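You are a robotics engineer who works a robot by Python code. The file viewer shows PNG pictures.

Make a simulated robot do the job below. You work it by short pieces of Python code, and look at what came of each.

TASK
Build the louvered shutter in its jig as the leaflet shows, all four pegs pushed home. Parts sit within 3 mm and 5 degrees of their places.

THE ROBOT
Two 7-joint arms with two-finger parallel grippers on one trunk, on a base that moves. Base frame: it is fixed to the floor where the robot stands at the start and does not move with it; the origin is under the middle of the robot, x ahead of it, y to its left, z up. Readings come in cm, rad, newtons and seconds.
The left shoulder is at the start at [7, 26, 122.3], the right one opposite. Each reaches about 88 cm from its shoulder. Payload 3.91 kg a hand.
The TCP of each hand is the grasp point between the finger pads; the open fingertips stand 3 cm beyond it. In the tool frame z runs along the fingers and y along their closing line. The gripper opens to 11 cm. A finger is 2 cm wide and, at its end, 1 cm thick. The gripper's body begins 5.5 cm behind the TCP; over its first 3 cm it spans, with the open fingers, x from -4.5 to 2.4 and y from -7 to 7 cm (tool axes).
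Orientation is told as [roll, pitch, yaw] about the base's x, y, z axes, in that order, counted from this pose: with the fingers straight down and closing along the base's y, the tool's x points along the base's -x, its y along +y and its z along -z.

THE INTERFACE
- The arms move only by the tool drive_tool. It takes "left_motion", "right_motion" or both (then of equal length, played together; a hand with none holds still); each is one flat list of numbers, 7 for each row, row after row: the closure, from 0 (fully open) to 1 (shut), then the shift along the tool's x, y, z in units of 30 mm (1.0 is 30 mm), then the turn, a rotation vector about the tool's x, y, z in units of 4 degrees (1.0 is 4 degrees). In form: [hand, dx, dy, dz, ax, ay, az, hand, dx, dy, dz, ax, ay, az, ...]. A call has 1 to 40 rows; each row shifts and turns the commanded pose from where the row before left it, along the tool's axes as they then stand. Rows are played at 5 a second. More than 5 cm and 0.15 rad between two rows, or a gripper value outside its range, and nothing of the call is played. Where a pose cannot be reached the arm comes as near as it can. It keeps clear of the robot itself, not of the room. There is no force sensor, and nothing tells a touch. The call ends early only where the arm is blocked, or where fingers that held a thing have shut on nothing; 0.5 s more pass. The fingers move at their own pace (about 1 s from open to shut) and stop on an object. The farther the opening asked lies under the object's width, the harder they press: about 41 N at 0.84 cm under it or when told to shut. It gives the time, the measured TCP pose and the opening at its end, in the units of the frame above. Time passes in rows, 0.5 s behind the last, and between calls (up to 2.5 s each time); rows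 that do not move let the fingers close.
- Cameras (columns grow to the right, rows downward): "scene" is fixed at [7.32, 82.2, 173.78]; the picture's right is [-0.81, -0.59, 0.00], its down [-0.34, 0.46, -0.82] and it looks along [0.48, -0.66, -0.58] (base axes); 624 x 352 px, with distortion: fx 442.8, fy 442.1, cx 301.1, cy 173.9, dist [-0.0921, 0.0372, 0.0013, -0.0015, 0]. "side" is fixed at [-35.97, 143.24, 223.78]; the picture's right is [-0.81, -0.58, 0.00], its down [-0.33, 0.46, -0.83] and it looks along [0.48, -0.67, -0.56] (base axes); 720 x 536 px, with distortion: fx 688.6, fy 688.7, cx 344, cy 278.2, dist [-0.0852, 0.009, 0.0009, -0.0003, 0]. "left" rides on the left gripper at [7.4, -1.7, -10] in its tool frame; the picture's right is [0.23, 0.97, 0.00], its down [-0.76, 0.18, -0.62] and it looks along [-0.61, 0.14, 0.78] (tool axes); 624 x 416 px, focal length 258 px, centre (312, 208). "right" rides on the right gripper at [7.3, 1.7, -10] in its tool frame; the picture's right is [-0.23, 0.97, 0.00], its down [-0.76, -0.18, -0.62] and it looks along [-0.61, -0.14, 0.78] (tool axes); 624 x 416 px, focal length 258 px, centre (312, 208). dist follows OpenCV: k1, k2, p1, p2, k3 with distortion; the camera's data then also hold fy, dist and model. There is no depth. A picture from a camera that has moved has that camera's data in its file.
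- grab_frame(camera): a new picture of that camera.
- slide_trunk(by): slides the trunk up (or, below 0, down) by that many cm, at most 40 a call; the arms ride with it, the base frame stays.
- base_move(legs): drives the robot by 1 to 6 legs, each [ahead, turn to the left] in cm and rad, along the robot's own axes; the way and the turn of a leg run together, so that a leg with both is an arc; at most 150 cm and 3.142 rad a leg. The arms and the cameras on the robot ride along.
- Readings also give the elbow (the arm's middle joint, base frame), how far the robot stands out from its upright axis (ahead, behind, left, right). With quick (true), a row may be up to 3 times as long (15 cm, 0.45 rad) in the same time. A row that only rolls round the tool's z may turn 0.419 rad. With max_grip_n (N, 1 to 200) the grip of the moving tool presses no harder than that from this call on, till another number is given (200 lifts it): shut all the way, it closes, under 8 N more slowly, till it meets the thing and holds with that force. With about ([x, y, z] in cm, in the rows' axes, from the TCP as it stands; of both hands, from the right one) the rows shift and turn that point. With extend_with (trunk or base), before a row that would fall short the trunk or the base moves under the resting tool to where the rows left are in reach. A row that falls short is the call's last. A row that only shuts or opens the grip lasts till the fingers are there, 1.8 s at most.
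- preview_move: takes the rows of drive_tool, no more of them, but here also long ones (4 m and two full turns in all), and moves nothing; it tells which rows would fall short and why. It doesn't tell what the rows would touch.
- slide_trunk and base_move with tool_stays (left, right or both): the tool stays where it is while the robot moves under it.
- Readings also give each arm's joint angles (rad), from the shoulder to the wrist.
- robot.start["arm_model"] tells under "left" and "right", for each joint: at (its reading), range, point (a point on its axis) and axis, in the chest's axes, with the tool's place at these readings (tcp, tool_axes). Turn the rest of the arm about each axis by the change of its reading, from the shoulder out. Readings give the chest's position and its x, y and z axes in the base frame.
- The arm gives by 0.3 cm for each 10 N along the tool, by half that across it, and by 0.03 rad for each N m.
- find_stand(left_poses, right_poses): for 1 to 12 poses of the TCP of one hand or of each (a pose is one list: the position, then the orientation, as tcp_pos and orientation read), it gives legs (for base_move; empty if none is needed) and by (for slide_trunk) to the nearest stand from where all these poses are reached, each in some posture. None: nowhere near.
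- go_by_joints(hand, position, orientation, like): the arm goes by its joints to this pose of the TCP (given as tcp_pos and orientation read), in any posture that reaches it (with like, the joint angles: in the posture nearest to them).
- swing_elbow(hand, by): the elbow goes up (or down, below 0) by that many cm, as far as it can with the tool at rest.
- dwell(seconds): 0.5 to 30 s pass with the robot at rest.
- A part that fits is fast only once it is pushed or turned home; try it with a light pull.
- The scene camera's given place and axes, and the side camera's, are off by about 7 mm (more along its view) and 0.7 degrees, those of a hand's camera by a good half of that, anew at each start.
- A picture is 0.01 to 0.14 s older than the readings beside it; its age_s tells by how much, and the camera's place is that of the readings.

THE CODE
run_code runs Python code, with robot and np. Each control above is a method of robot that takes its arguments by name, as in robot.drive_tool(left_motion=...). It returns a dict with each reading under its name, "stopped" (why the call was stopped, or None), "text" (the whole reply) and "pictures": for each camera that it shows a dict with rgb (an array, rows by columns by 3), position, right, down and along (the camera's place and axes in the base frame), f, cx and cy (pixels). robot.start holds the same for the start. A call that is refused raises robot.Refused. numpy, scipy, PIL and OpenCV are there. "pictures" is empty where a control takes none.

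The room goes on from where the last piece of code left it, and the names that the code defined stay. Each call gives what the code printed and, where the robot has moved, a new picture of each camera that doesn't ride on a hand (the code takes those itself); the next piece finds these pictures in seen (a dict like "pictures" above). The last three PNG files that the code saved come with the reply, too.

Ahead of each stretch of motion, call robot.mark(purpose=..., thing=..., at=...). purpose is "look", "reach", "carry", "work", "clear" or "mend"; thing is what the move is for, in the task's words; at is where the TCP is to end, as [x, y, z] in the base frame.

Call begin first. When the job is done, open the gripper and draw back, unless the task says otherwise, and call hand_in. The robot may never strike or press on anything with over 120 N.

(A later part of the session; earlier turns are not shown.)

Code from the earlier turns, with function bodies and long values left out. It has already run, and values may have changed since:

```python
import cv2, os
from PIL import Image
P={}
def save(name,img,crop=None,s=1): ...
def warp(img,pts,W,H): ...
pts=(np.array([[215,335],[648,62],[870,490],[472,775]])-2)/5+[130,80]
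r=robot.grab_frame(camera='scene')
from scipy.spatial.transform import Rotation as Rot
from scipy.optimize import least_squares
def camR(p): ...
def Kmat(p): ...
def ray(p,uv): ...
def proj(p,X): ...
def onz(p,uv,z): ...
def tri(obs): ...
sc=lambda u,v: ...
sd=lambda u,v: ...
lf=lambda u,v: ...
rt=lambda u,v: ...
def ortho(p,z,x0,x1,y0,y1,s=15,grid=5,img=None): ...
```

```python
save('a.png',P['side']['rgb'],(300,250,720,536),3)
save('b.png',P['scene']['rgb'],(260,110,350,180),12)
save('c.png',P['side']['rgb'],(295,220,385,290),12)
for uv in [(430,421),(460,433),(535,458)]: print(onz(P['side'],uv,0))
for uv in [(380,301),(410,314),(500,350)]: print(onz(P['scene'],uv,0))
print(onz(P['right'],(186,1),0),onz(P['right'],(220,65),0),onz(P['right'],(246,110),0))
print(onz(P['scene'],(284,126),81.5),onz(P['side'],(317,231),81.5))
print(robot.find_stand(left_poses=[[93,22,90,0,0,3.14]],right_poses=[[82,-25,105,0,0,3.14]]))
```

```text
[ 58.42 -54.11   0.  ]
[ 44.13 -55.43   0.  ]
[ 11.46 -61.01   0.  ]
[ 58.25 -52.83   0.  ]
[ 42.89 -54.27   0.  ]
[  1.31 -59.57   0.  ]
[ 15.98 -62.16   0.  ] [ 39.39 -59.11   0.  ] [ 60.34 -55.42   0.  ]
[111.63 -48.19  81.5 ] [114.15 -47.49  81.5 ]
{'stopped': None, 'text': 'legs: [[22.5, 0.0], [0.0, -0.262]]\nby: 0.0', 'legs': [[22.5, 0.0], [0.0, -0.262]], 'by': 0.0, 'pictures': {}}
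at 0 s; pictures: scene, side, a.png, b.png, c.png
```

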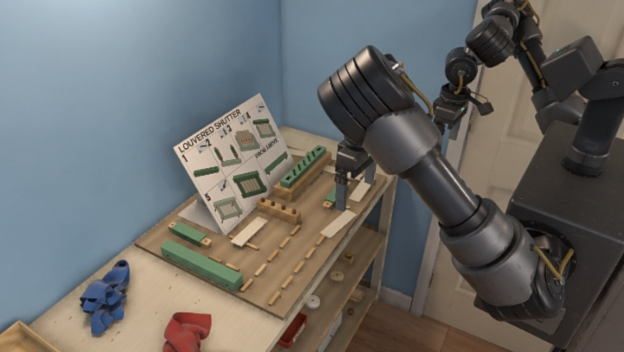

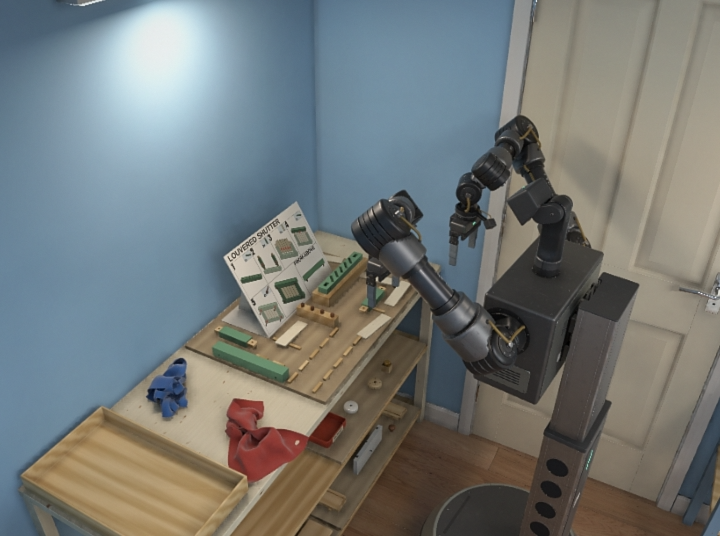

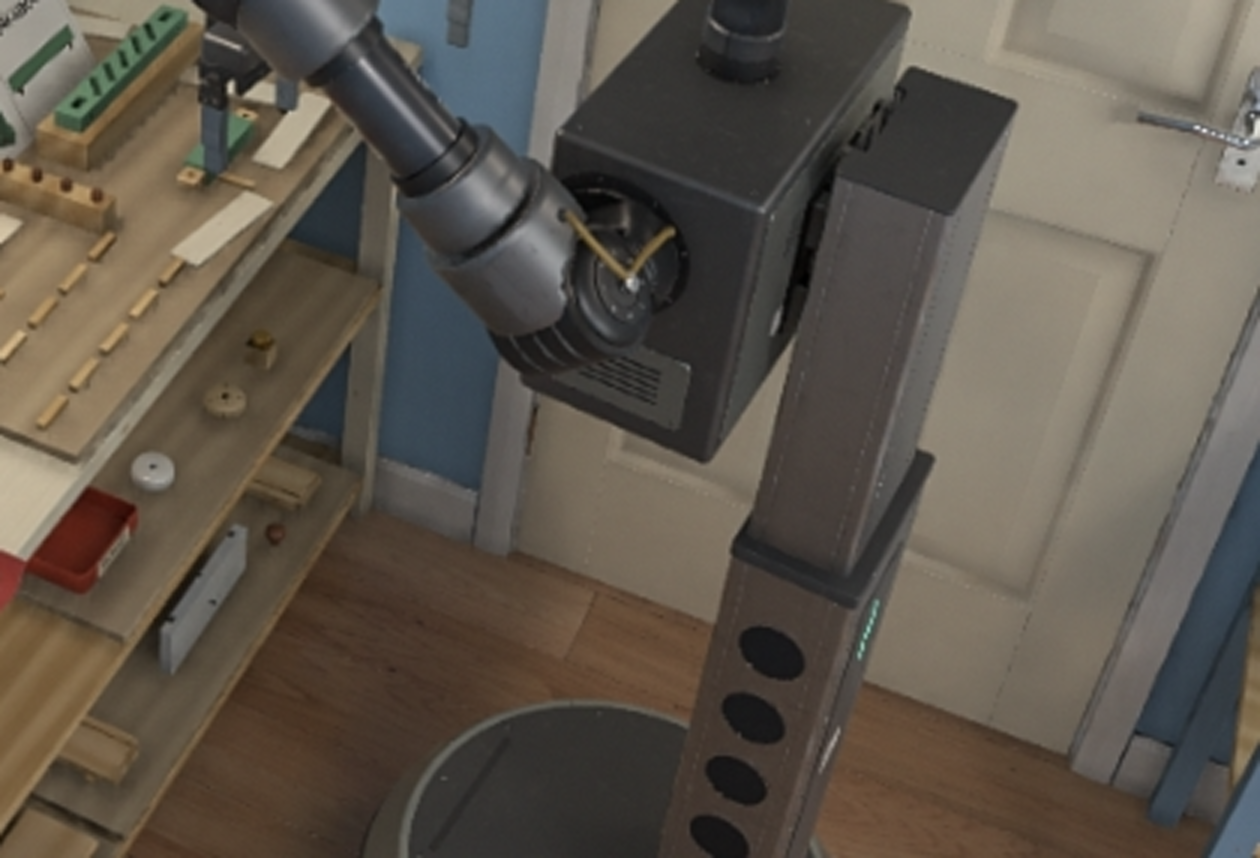

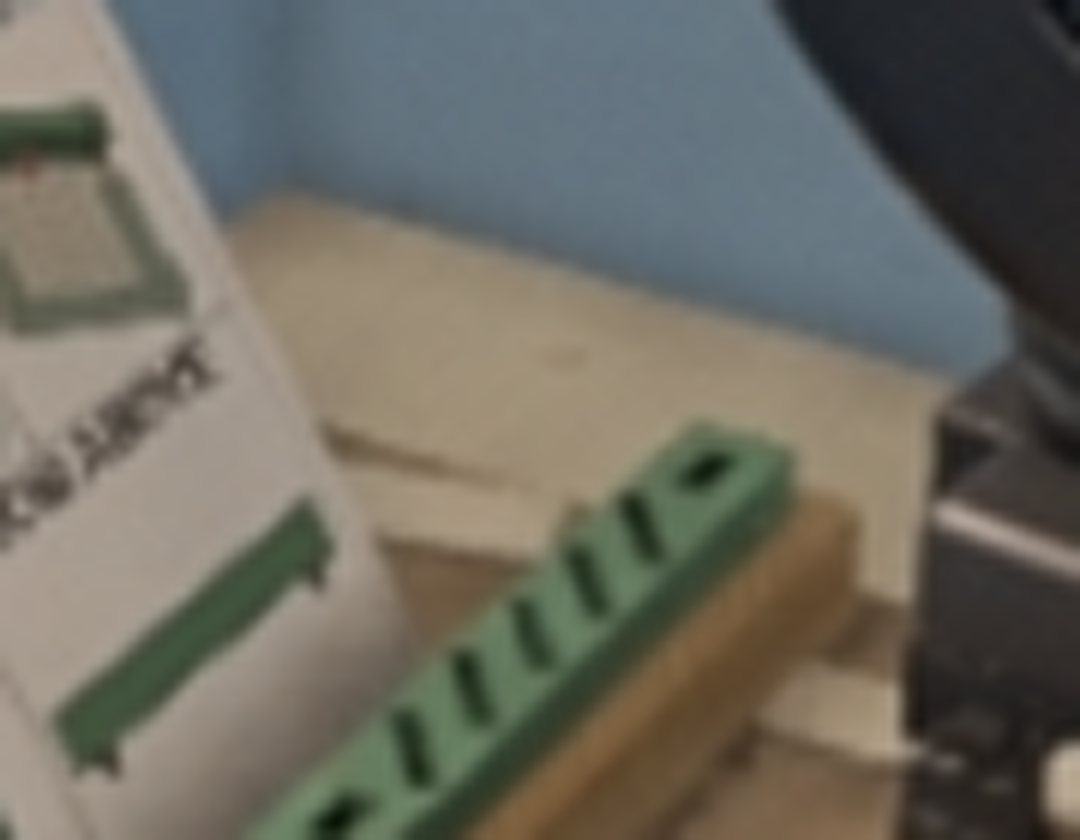

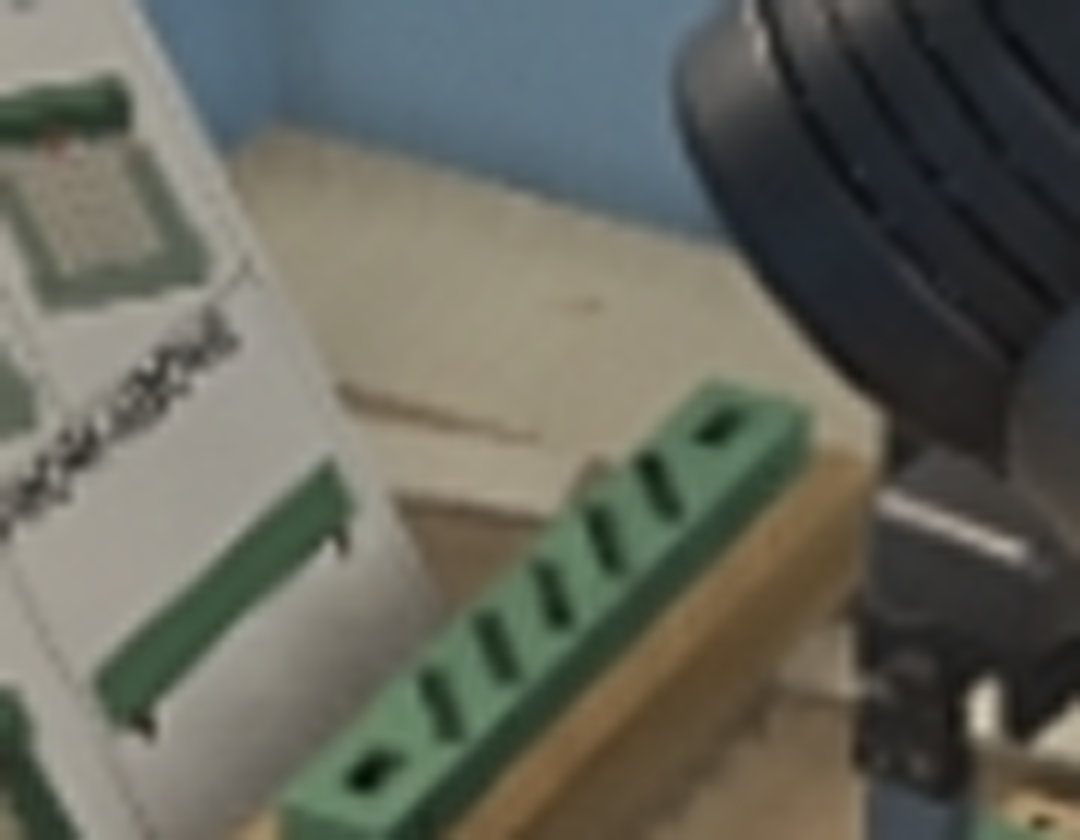

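```python
AM=robot.start['arm_model']
R0=np.diag([-1.,1,-1])
def rpy2R(o): return Rot.from_euler('xyz',o).as_matrix()@R0
def R2rpy(R): return Rot.from_matrix(R@R0.T).as_euler('xyz')
def rv(v):
    v=np.asarray(v,float); t=np.sqrt(v@v)
    if t<1e-12: return np.eye(3)
    k=v/t; K=np.array([[0,-k[2],k[1]],[k[2],0,-k[0]],[-k[1],k[0],0]])
    return np.eye(3)+np.sin(t)*K+(1-np.cos(t))*K@K
def lg(R): return cv2.Rodrigues(np.ascontiguousarray(R))[0].ravel() if np.trace(R)>-0.9 else Rot.from_matrix(R).as_rotvec()
def Rz(a): return rv([0,0,a])
def unit(v): v=np.array(v,float); return v/np.linalg.norm(v)
def fk(h,q,ch):
    m=AM[h]; R=Rz(ch[3]); t=np.array(ch[:3],float); pts=[];axs=[]
    for i in range(7):
        p=np.array(m['point'][i]); a=unit(m['axis'][i])
        pts.append(R@p+t); axs.append(R@a)
        Ri=rv(a*(q[i]-m['at'][i])); t=t+R@(p-Ri@p); R=R@Ri
    return R@np.array(m['tcp'])+t,R@np.array(m['tool_axes']).T,np.array(pts),np.array(axs)
def ik(h,p,R,ch,q0,it=60,mar=0.03):
    rg=np.array(AM[h]['range']); q=np.clip(np.array(q0,float),rg[:,0]+mar,rg[:,1]-mar)
    for k in range(it):
        pp,RR,pts,axs=fk(h,q,ch)
        e=np.r_[(p-pp)/30,Rot.from_matrix(R@RR.T).as_rotvec()]
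        if np.linalg.norm(e)<5e-4: break
        J=np.vstack([np.cross(axs,pp-pts).T/30,axs.T])
        free=np.ones(7,bool)
        for _ in range(3):
            Jf=J*free; dq=Jf.T@np.linalg.solve(Jf@Jf.T+1e-3*np.eye(6),e)
            bad=((q<=rg[:,0]+mar+1e-6)&(dq<0))|((q>=rg[:,1]-mar-1e-6)&(dq>0))
            if not bad.any(): break
            free&=~bad
        dq*=min(1,0.4/(np.abs(dq).max()+1e-9))
        q=np.clip(q+dq,rg[:,0]+mar,rg[:,1]-mar)
    return q,np.linalg.norm(e),pts
def sols(h,p,R,ch,n=25,seed=0):
    rg=np.array(AM[h]['range']); rs=np.random.RandomState(seed); out=[]
    for i in range(n):
        q,e,pts=ik(h,np.array(p,float),R,ch,rg[:,0]+rs.rand(7)*(rg[:,1]-rg[:,0]))
        if e<2e-3: out.append((np.minimum(q-rg[:,0],rg[:,1]-q).min(),q,pts))
    return sorted(out,key=lambda s:-s[0])
def Rt(az,el,cam_up=True):
    # fingers point to azimuth az, el below the horizontal (deg; over 90 = leaning back)
    a,e=np.radians([az,el]); hh=np.array([np.cos(a),np.sin(a),0]); Z=np.array([0,0,1.])
    z=np.cos(e)*hh-np.sin(e)*Z; x=np.sin(e)*hh+np.cos(e)*Z
    if not cam_up: x=-x
    return np.array([x,np.cross(z,x),z]).T
ch=[18,0,122.3,0]
def show(nm,h,tip,R,ch,k=2):
    s=sols(h,np.array(tip)-2.5*R[:,2],R,ch)
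    print(nm,len(s))
    for m,q,pts in s[:k]: print('   ',round(m,2),q,'elb',pts[3].round(),'wr',pts[4].round())
show('insert slat5','right',[83,-30,100],Rt(45,30),ch)
show('insert slat1','right',[82,-16,100],Rt(45,30),ch)
show('insert stileR','right',[83,-34,100],Rt(5,30),ch)
show('insert stileL','left',[81,-12,100],Rt(5,30),ch)
show('pick stileR top=+y','right',[67,-16,83],Rt(95,120),ch)
show('pick stileR top=-y','right',[68,-24,83],Rt(-85,120),ch)
show('pick stileL top=+x','left',[97,23,83],Rt(5,120),ch)
show('pick stileL top=-x','left',[89,23,83],Rt(185,120),ch)
show('pick D top=-x','right',[67,-34,83],Rt(185,120),ch)
show('pick D top=+x','right',[77,-33,83],Rt(5,120),ch)
show('pick E top=-x','right',[92,-33,82.5],Rt(195,90),ch)
show('pick E top=+x','right',[102,-31,82.5],Rt(15,90),ch)
show('pick A top=+y','right',[79,16,83],Rt(95,120),ch)
show('pick A top=-y','right',[79,5,83],Rt(-85,120),ch)
```

```text
insert slat5 13
    0.8 [ 1.11  1.08 -1.15  1.72 -0.59  0.05 -1.84] elb [ 44. -58. 114.] wr [ 65. -48. 115.]
    0.79 [ 1.18  1.09 -1.25  1.72 -0.54  0.06 -1.82] elb [ 44. -58. 115.] wr [ 65. -48. 115.]
insert slat1 13
    0.63 [ 1.14  0.85 -1.19  1.88 -0.61 -0.3  -1.69] elb [ 50. -53. 112.] wr [ 66. -35. 114.]
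    0.62 [ 1.55  0.87 -1.83  1.9  -0.25 -0.25 -1.54] elb [ 52. -53. 121.] wr [ 66. -35. 115.]
insert stileR 18
    0.52 [ 0.75  0.93 -0.63  2.   -0.83 -0.86 -1.46] elb [ 43. -55. 106.] wr [ 61. -42. 114.]
    0.51 [ 1.01  1.04 -1.05  2.01 -0.65 -0.82 -1.35] elb [ 44. -57. 112.] wr [ 61. -41. 114.]
insert stileL 9
    0.22 [ 1.12 -0.18 -1.51  1.43  0.5  -1.7  -2.09] elb [ 58.  16. 107.] wr [ 61.  -7. 107.]
    0.21 [ 1.13 -0.19 -1.54  1.41  0.61 -1.7  -2.18] elb [ 58.  16. 107.] wr [ 61.  -7. 106.]
pick stileR top=+y 3
    0.16 [ 1.68 -0.15 -2.35  1.57 -1.3   0.13 -1.58] elb [ 62. -18. 124.] wr [ 65.  -2. 108.]
    0.1 [ 1.66 -0.12 -2.29  1.55 -1.36  0.09 -1.6 ] elb [ 62. -19. 123.] wr [ 65.  -1. 108.]
pick stileR top=-y 8
    0.48 [ 1.56  0.81 -2.08  1.71 -0.67  0.28  0.84] elb [ 53. -52. 120.] wr [ 68. -37. 109.]
    0.3 [ 1.65  0.77 -2.27  1.72 -0.53  0.31  0.9 ] elb [ 54. -51. 123.] wr [ 67. -37. 109.]
pick stileL top=+x 0
pick stileL top=-x 9
    0.57 [ 0.71  0.17 -0.23  1.28 -0.88 -1.35  1.14] elb [52. 32. 96.] wr [ 74.  29. 101.]
    0.42 [ 0.78  0.24 -0.37  1.23 -1.04 -1.26  1.41] elb [53. 34. 98.] wr [ 75.  29. 103.]
pick D top=-x 14
    0.32 [ 1.62  0.98 -2.25  2.15 -0.62 -0.72  2.36] elb [ 48. -56. 121.] wr [ 57. -39. 108.]
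    0.22 [ 0.11  0.01  0.15  2.15  0.57 -1.78 -0.77] elb [ 32. -27.  85.] wr [ 52. -30.  97.]
pick D top=+x 4
    0.04 [ 1.19  0.01 -0.32  0.07  0.9  -1.92  2.13] elb [ 61. -26. 111.] wr [ 82. -26. 101.]
    0.03 [ 1.17  0.03 -0.37  0.13  0.92 -1.98  2.12] elb [ 61. -26. 110.] wr [ 82. -26. 101.]
pick E top=-x 0
pick E top=+x 0
pick A top=+y 0
pick A top=-y 4
    0.43 [ 1.42  0.03 -1.85  0.95 -0.84  0.36  0.95] elb [ 62. -24. 116.] wr [ 78.  -8. 109.]
    0.43 [ 1.36  0.03 -1.67  0.89 -0.98  0.27  0.81] elb [ 62. -24. 114.] wr [ 79.  -8. 109.]
at 0 s; pictures: none, as the robot has not moved
```

```python
def pose(r,h): return np.array(r[h+'_tcp_pos'],float),rpy2R(r[h+'_orientation'])
def boxE(lo,hi):
    c=np.array([[x,y,z] for x in (lo[0],hi[0]) for y in (lo[1],hi[1]) for z in (lo[2],hi[2])],float)
    return [(c[i],c[j]) for i in range(8) for j in range(i+1,8) if bin(i^j).count('1')==1]
def xf(E,p,R): return [(p+R@a,p+R@b) for a,b in E]
def draw(name,pic,E=(),crop=None,s=2,pts=(),flip=False,col=(255,0,0),gam=1):
    a=pic['rgb']
    if gam!=1: a=(255*(a/255.)**gam).astype(np.uint8)
    if crop is None: crop=(0,0,a.shape[1],a.shape[0])
    a=cv2.resize(a[crop[1]:crop[3],crop[0]:crop[2]],None,fx=s,fy=s,interpolation=cv2.INTER_CUBIC)
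    f=lambda X:((proj(pic,X)-crop[:2]+.5)*s-.5)
    for A,B in E:
        if min((A-pic['position'])@pic['along'],(B-pic['position'])@pic['along'])<1: continue
        u=(f([A,B])*16).astype(int); cv2.line(a,tuple(map(int,u[0])),tuple(map(int,u[1])),col,1,cv2.LINE_AA,4)
    for X in pts:
        u=(f([X])*16).astype(int)[0]; cv2.circle(a,tuple(map(int,u)),40,(0,0,255),1,cv2.LINE_AA,4)
    if flip: a=a[::-1,::-1]
    if name: Image.fromarray(a).save(name)
    return a
p,R=pose(robot.start,'right')
E=xf(boxE([-4.5,-7,-8.5],[2.4,7,-5.5])+boxE([-1,5.5,-5.5],[1,6.5,3])+boxE([-1,-6.5,-5.5],[1,-5.5,3]),p,R)
pts=list(fk('right',robot.start['right_joint angles'],[0,0,122.3,0])[2])+[P['right']['position']]
draw('a.png',P['scene'],E,(400,0,560,160),6,pts,gam=.6)
draw('b.png',P['side'],E,(420,110,580,280),6,pts,gam=.6)
print(robot.preview_move(right_motion=[0,-5,0,0,0,0,0]))
```

```text
{'stopped': None, 'text': 'right hand would fall short: row 1 (row 1: joint 3, 7 at its end (1 is at the shoulder); short by 5.0 cm and 0.0 rad; another posture of the arm reaches the last pose; with extend_with the robot looks for a place from which the rows are in reach)', 'right hand would fall short': 'row 1 (row 1: joint 3, 7 at its end (1 is at the shoulder); short by 5.0 cm and 0.0 rad; another posture of the arm reaches the last pose; with extend_with the robot looks for a place from which the rows are in reach)', 'pictures': {}}
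at 0 s; pictures: scene, side, a.png, b.png
```

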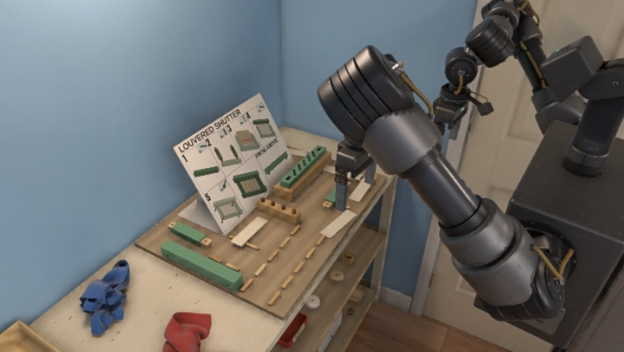

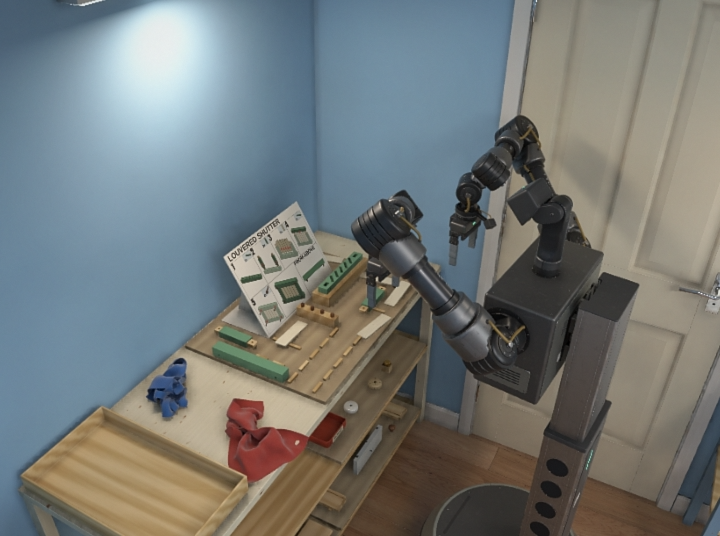

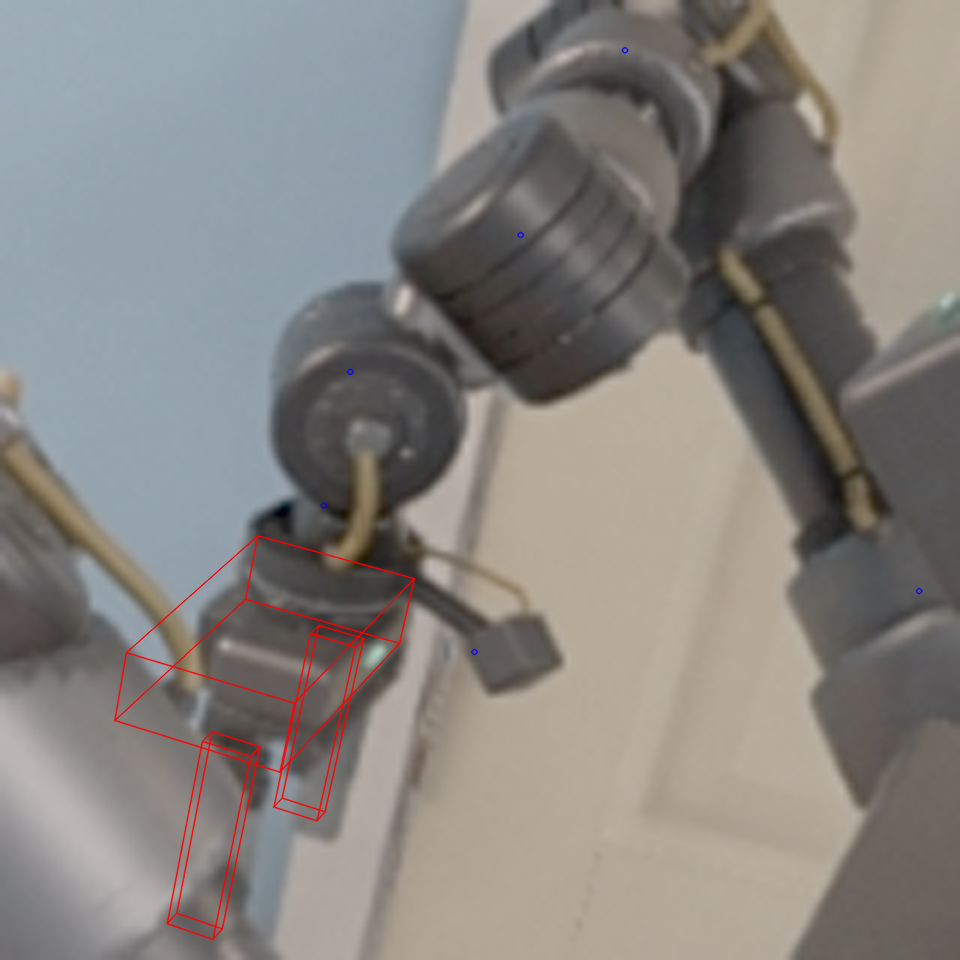

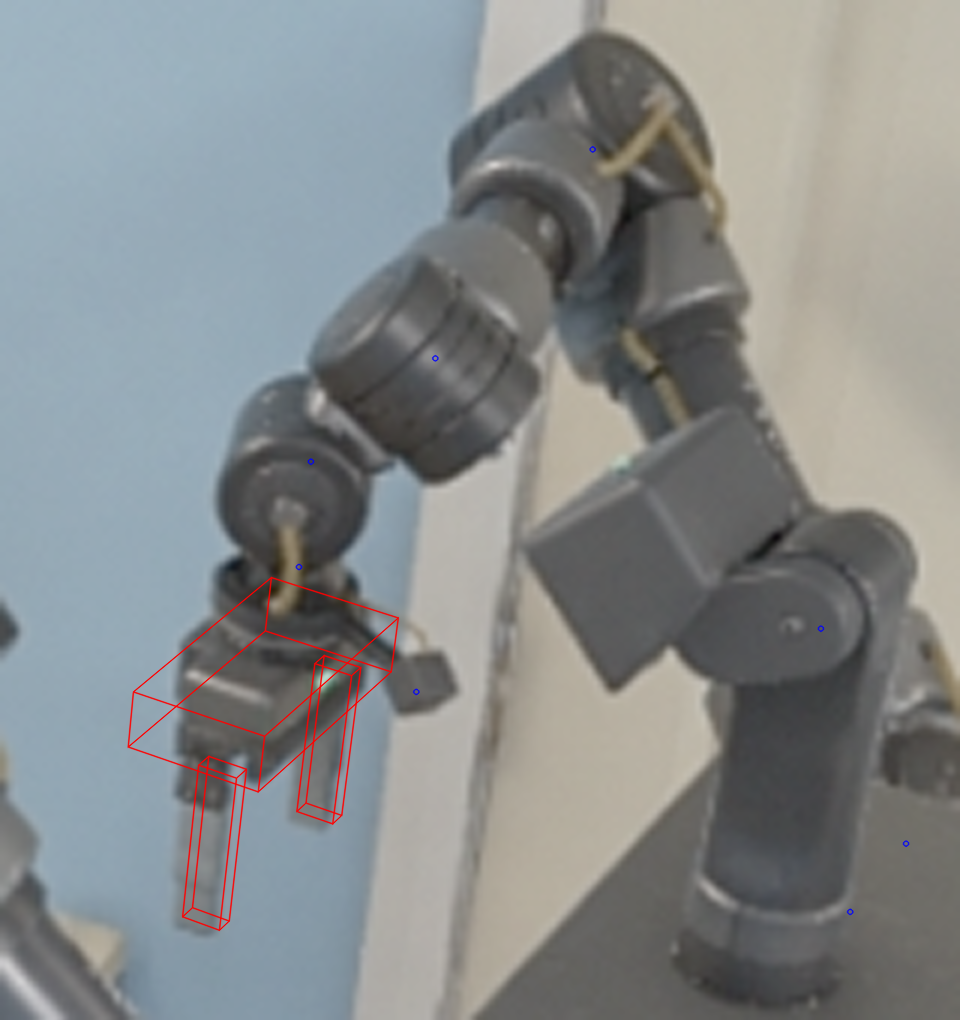

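```python
import time
BY=np.radians(5.3); ex=np.array([np.cos(BY),np.sin(BY),0]); ey=np.array([-np.sin(BY),np.cos(BY),0]); ez=np.array([0,0,1.])
def onplane(p,uv,p0,n):
    o,v=ray(p,uv); return o+v*((np.array(p0)-o)@n)/(v@n)
for f,bl,tl,tr in [(sc,(472,775),(215,335),(648,62)),(sd,(442,742),(216,333),(582,56))]:
    b=onz(*f(*bl),82.2); t=onplane(*f(*tl),b,ey); print(b,t,onz(*f(*tr),t[2]))
def wallclr(pts):
    return ((pts[2:]-[58.4,-55.0,0])@ey).min()-7, -((pts[2:]-[112,-48,0])@ex).max()-6
def score(h,tip,R,ch,n=14):
    s=sols(h,np.array(tip)-2.5*R[:,2],R,ch,n)
    best=(-1,None,None)
    for m,q,pts in s:
        if min(wallclr(pts))<-1 or pts[3][2]<100: continue
        if m>best[0]: best=(m,q,pts)
    return best
REQ=[('pR',[68,-24,83],Rt(-85,120)),('iR',[83,-34,98],Rt(5,30)),('pL',[89,23,83],Rt(185,120)),('iL',[81,-12,98],Rt(5,30)),
('pA',[79,5,83],Rt(-85,120)),('pB',[60,-14,82.5],Rt(-92,120)),('pC',[64,-34,82.5],Rt(-82,120)),('pD',[67,-34,83],Rt(188,120)),('pE',[92,-34,82.5],Rt(15,90)),
('i1',[82,-16,100],Rt(45,30)),('i5',[83,-30,100],Rt(45,30)),('iE',[82,-16,100],Rt(45,0,False)),('pT',[80,30,84],Rt(5,90)),('iT',[82,-23,103],Rt(95,90)),('iT2',[82,-23,103],Rt(-85,90))]
t=time.time()
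for c in [[21,5,122,.3],[21,0,122,.6],[21,8,122,.6],[22,-3,122,.9]]:
    print(c,' '.join('%s %.2f'%(n,score('right',tp,R,c)[0]) for n,tp,R in REQ),time.time()-t)
```

```text
[84.04 16.56 82.2 ] [ 99.19  17.97 108.59] [103.1  -24.15 108.59]
[84.77 16.92 82.2 ] [ 99.96  18.33 108.7 ] [104.42 -23.51 108.7 ]
[21, 5, 122, 0.3] pR 0.07 iR 0.14 pL 0.34 iL 0.08 pA 0.72 pB 0.15 pC 0.15 pD 0.11 pE 0.36 i1 0.31 i5 0.08 iE 0.43 pT -1.00 iT 0.10 iT2 0.26 2.7062125205993652
[21, 0, 122, 0.6] pR 0.03 iR 0.13 pL 0.06 iL -1.00 pA 0.33 pB -1.00 pC 0.15 pD 0.08 pE 0.40 i1 0.13 i5 0.42 iE 0.28 pT 0.27 iT 0.22 iT2 0.17 5.484317779541016
[21, 8, 122, 0.6] pR 0.18 iR 0.22 pL 0.03 iL -1.00 pA 0.57 pB 0.12 pC 0.43 pD 0.25 pE 0.41 i1 0.26 i5 0.51 iE 0.17 pT 0.39 iT 0.50 iT2 0.14 8.307142734527588
[22, -3, 122, 0.9] pR 0.20 iR 0.10 pL 0.11 iL -1.00 pA 0.43 pB -1.00 pC 0.26 pD 0.08 pE 0.75 i1 0.04 i5 0.14 iE 0.08 pT 0.38 iT 0.30 iT2 0.10 11.39538860321045
at 0 s; pictures: none, as the robot has not moved
```

```python
def pcost(h,q,pts,ch):
    rg=np.array(AM[h]['range']); m=np.minimum(q-rg[:,0],rg[:,1]-q)
    w=wallclr(pts); el=Rz(-ch[3])@(pts[3]-ch[:3])
    c=np.exp(-m/0.15).sum()+np.exp(-w[0]/1.5)+np.exp(-w[1]/1.5)+np.exp(-(pts[3][2]-96)/2)+np.exp(-(pts[4][2]-92)/2)
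    dd=np.linalg.norm(np.maximum(np.abs(el-[3,0,-3])-[12,18,16],0))
    return c+np.exp(-(dd-8)/1.5)
def refine(h,p,R,ch,q,n=25):
    q,e,pts=ik(h,p,R,ch,q); c=pcost(h,q,pts,ch); st=.25
    for i in range(n):
        pp,RR,pts,axs=fk(h,q,ch); J=np.vstack([np.cross(axs,pp-pts).T/30,axs.T]); nv=np.linalg.svd(J)[2][-1]
        ok=False
        for sg in (1,-1):
            q2,e2,p2=ik(h,p,R,ch,q+sg*st*nv,8)
            if e2<2e-3:
                c2=pcost(h,q2,p2,ch)
                if c2<c: q,c,ok=q2,c2,True;break
        if not ok:
            st/=2.5
            if st<.03: break
    return c,q,fk(h,q,ch)[2]
def best(h,p,R,ch,n=10,al=False):
    rg=np.array(AM[h]['range']); out=[]
    for m,q,pts in sols(h,p,R,ch,n)[:5]:
        c,q,pts=refine(h,p,R,ch,q); out.append((c,np.minimum(q-rg[:,0],rg[:,1]-q).min(),q,pts))
    out.sort(key=lambda s:s[0])
    return out if al else (out[0] if out else None)
t=time.time()
print(' '*22+' '.join('%5s'%n for n,_,_ in REQ))
for c in [[21,5,135,.1],[21,5,135,.35],[21,12,135,.1],[21,12,135,.35],[21,12,122,.1],[21,12,122,.35],[20,20,122,.1],[20,20,132,.1],[20,20,126,.35]]:
    o=[best('right',np.array(tp)-2.5*R[:,2],R,np.array(c)) for n,tp,R in REQ]
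    print('%22s'%c+' '.join('%5.2f'%(-.15*np.log(b[0]) if b else -1) for b in o),round(time.time()-t))
```

```text
pR    iR    pL    iL    pA    pB    pC    pD    pE    i1    i5    iE    pT    iT   iT2
     [21, 5, 135, 0.1] 0.13  0.46 -1.00  0.38  0.55  0.26 -0.10  0.41 -1.00  0.43 -0.02  0.53 -1.00  0.25  0.26 2
    [21, 5, 135, 0.35] 0.13  0.43  0.32  0.12  0.70  0.26 -0.07  0.38  0.45  0.39  0.02  0.53 -1.00  0.25  0.25 5
    [21, 12, 135, 0.1] 0.50  0.61  0.12  0.44  0.60  0.45  0.25  0.54 -1.00  0.55  0.21  0.69 -1.00  0.23  0.24 8
   [21, 12, 135, 0.35] 0.55  0.49  0.51  0.28  0.71  0.43  0.26  0.39  0.41  0.48  0.24  0.60  0.17  0.32  0.32 10
    [21, 12, 122, 0.1] 0.23  0.32  0.22  0.21  0.57  0.17  0.07  0.17  0.31  0.34  0.15  0.35 -1.00  0.18  0.18 13
   [21, 12, 122, 0.35] 0.43  0.34  0.09  0.04  0.57  0.18  0.12  0.23  0.27  0.33  0.24  0.34  0.16  0.33  0.33 15
    [20, 20, 122, 0.1] 0.43  0.64  0.26  0.28  0.56  0.42  0.19  0.42 -1.00  0.63  0.37  0.61 -0.01  0.26  0.26 18
    [20, 20, 132, 0.1] 0.58  0.77  0.40  0.45  0.61  0.62  0.24  0.70 -1.00  0.74  0.37  0.75  0.05  0.14  0.26 21
   [20, 20, 126, 0.35] 0.37  0.59  0.25  0.20  0.62  0.21  0.15  0.58  0.32  0.57  0.36  0.49  0.28  0.40  0.40 23
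at 0 s; pictures: none, as the robot has not moved
```

```python
def arcs(legs):
    x=y=t=0
    for d,a in legs:
        r=d/a; x+=r*(np.sin(t+a)-np.sin(t)); y+=-r*(np.cos(t+a)-np.cos(t)); t+=a
    return np.array([x,y,t])
s=least_squares(lambda v:arcs([[6,v[0]],[v[1],v[2]]])-[21,13,.35],[.8,18,-.45]).x
legs=[[6,float(s[0])],[float(s[1]),float(s[2])]]; print(legs)
SH=[]
def snap(c='right',tag=''):
    r=robot.grab_frame(camera=c); p=r['pictures'][c]; p['cam']=c; p['tag']=tag
    p['read']={k:v for k,v in r.items() if k not in('pictures','text')}; p['last']=LAST
    SH.append(p); return len(SH)-1
LAST=robot.start
for c in ['scene','side','left','right']: snap(c,'start')
print(SH[-1]['read'])
robot.mark(purpose='reach',thing='stile',at=[68,-24,85])
LAST=robot.base_move(legs=legs); print(LAST['text'])
if not LAST['stopped']:
    LAST=robot.slide_trunk(by=8); print(LAST['text'])
i=snap('left','stand');j=snap('right','stand')
draw('a.png',SH[i],flip=True);draw('b.png',SH[j],flip=True);
```

```text
[[6, 0.8407616478639649], [19.132905407055816, -0.490761647863965]]
{'stopped': None, 'taken': ''}
time: 4.7
left_tcp_pos: [57.65, 40.65, 116.82]
left_orientation: [-0.002, 0.001, 0.368]
left_gripper_width: 11.0
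left_joint angles: [2.424, 0.281, -2.033, 1.998, -1.044, 0.663, -3.009]
left_elbow: [38.98, 56.95, 149.18]
right_tcp_pos: [59.44, 10.69, 118.71]
right_orientation: [0.001, -0.001, 0.367]
right_gripper_width: 11.01
right_joint angles: [2.292, 0.501, -1.543, 2.339, -1.358, 0.707, -2.784]
right_elbow: [66.35, -13.37, 145.12]
trunk travel left (down, up): [-73.3, 20.7]
robot x, y, heading: [20.71, 13.21, 0.367]
stands out: [48.7, 28.4, 40.9, 47.6]
chest position: [20.84, 13.5, 122.35]
chest axes: [[0.9329, 0.3602, 0.0005], [-0.3602, 0.9329, -0.0003], [-0.0006, 0.0001, 1.0]]
time: 6.2
left_tcp_pos: [57.8, 40.68, 124.79]
left_orientation: [-0.002, 0.003, 0.368]
left_gripper_width: 11.0
left_joint angles: [2.423, 0.283, -2.032, 2.0, -1.045, 0.661, -3.009]
left_elbow: [39.07, 56.89, 157.32]
right_tcp_pos: [59.65, 10.67, 126.66]
right_orientation: [0.001, 0.0, 0.367]
right_gripper_width: 11.01
right_joint angles: [2.292, 0.501, -1.545, 2.34, -1.358, 0.707, -2.784]
right_elbow: [66.75, -13.23, 153.44]
trunk travel left (down, up): [-81.3, 12.7]
robot x, y, heading: [20.71, 13.21, 0.367]
stands out: [48.9, 28.4, 40.8, 47.7]
chest position: [21.04, 13.56, 130.17]
chest axes: [[0.9329, 0.3602, -0.0006], [-0.3602, 0.9329, 0.0], [0.0006, 0.0002, 1.0]]
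at 6 s; pictures: scene, side, a.png, b.png
```

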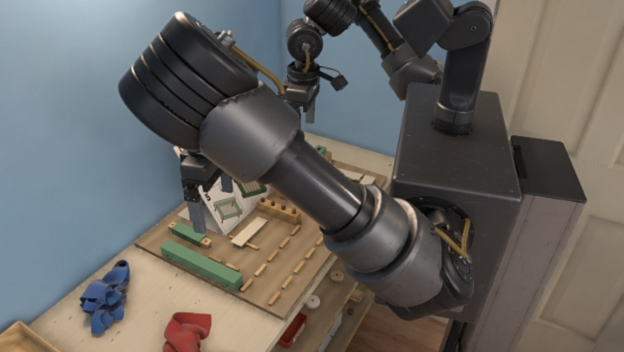

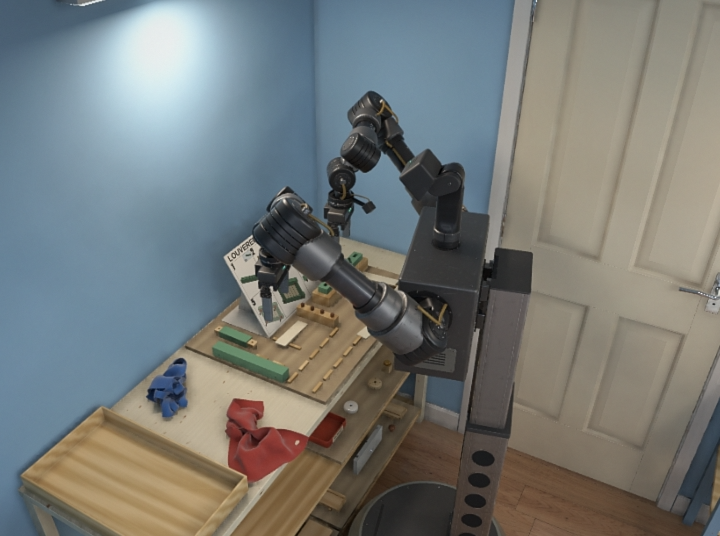

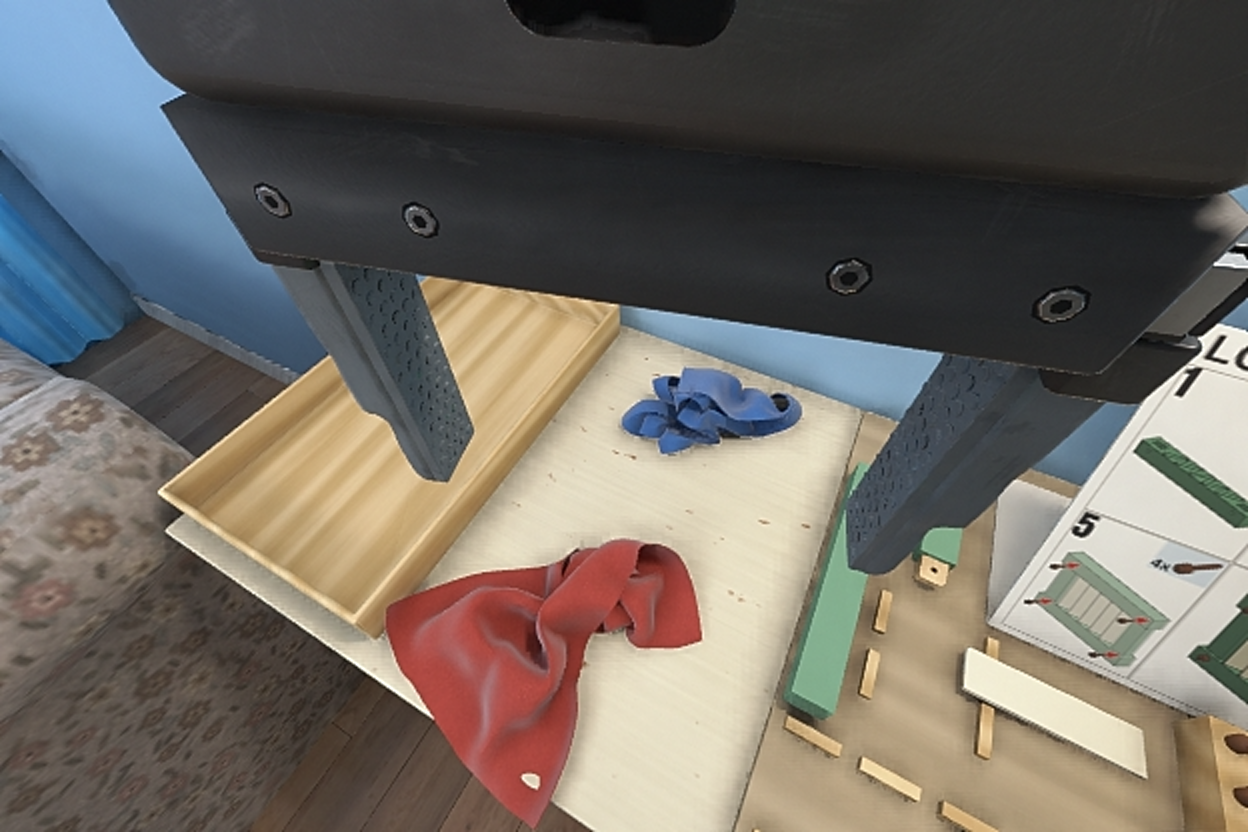

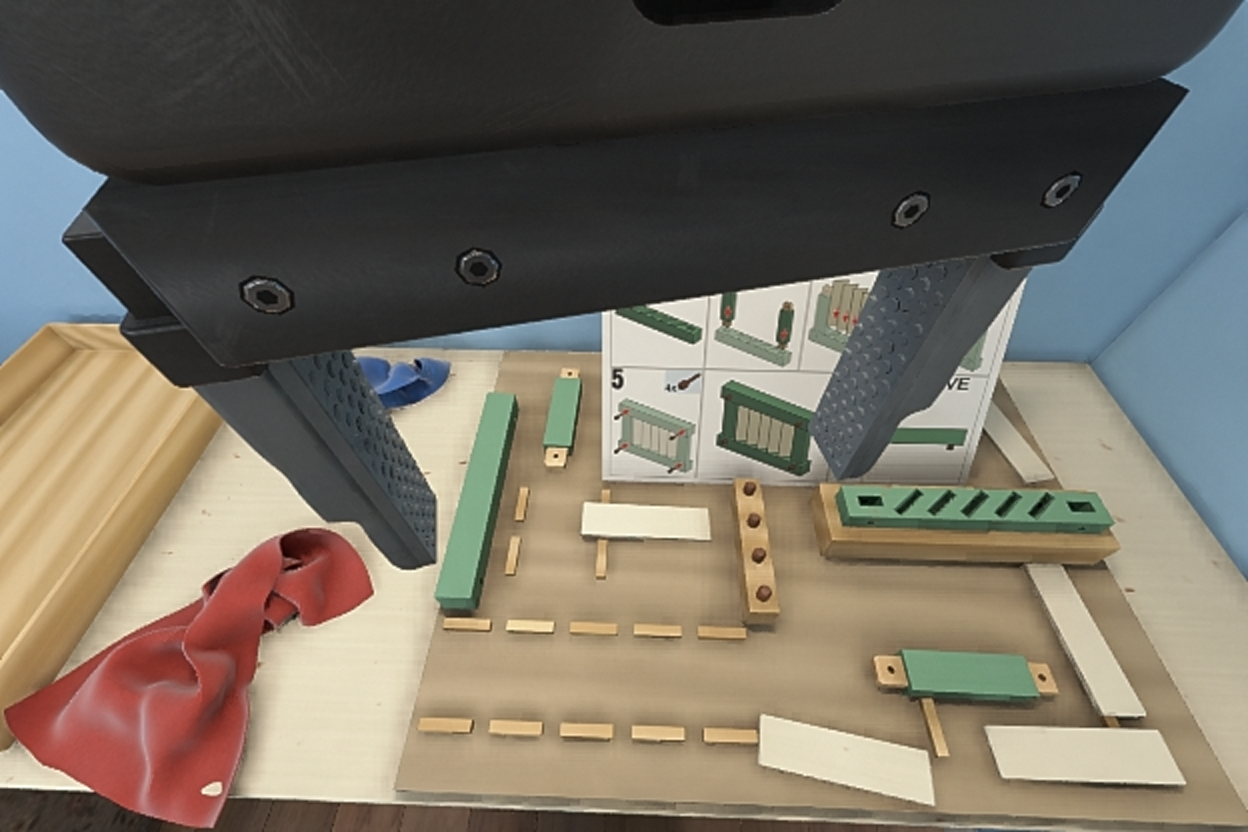

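```python
for k,s_ in enumerate(SH):
    if s_['cam'] in('left','right'):
        p,R=pose(s_['last'],s_['cam']); print(k,s_['cam'],R.T@(s_['position']-p),np.round(Rot.from_matrix(R.T@camR(s_)).as_rotvec(),4).tolist())
draw('a.png',SH[5],crop=(0,0,270,240),s=5,flip=True)
draw('b.png',SH[5],crop=(220,30,440,270),s=5,flip=True)
save('c.png',ortho(SH[5],82.3,48,110,-45,38,s=16))
```

```text
2 left [ 7.17 -1.8  -9.96] [-0.5669, -0.4537, 1.2873]
3 right [  7.34   1.7  -10.09] [-0.4758, -0.6011, 1.7232]
4 left [  7.46  -1.84 -10.03] [-0.5707, -0.4474, 1.286]
5 right [  7.31   1.76 -10.05] [-0.4799, -0.6026, 1.7223]
at 6 s; pictures: a.png, b.png, c.png
```

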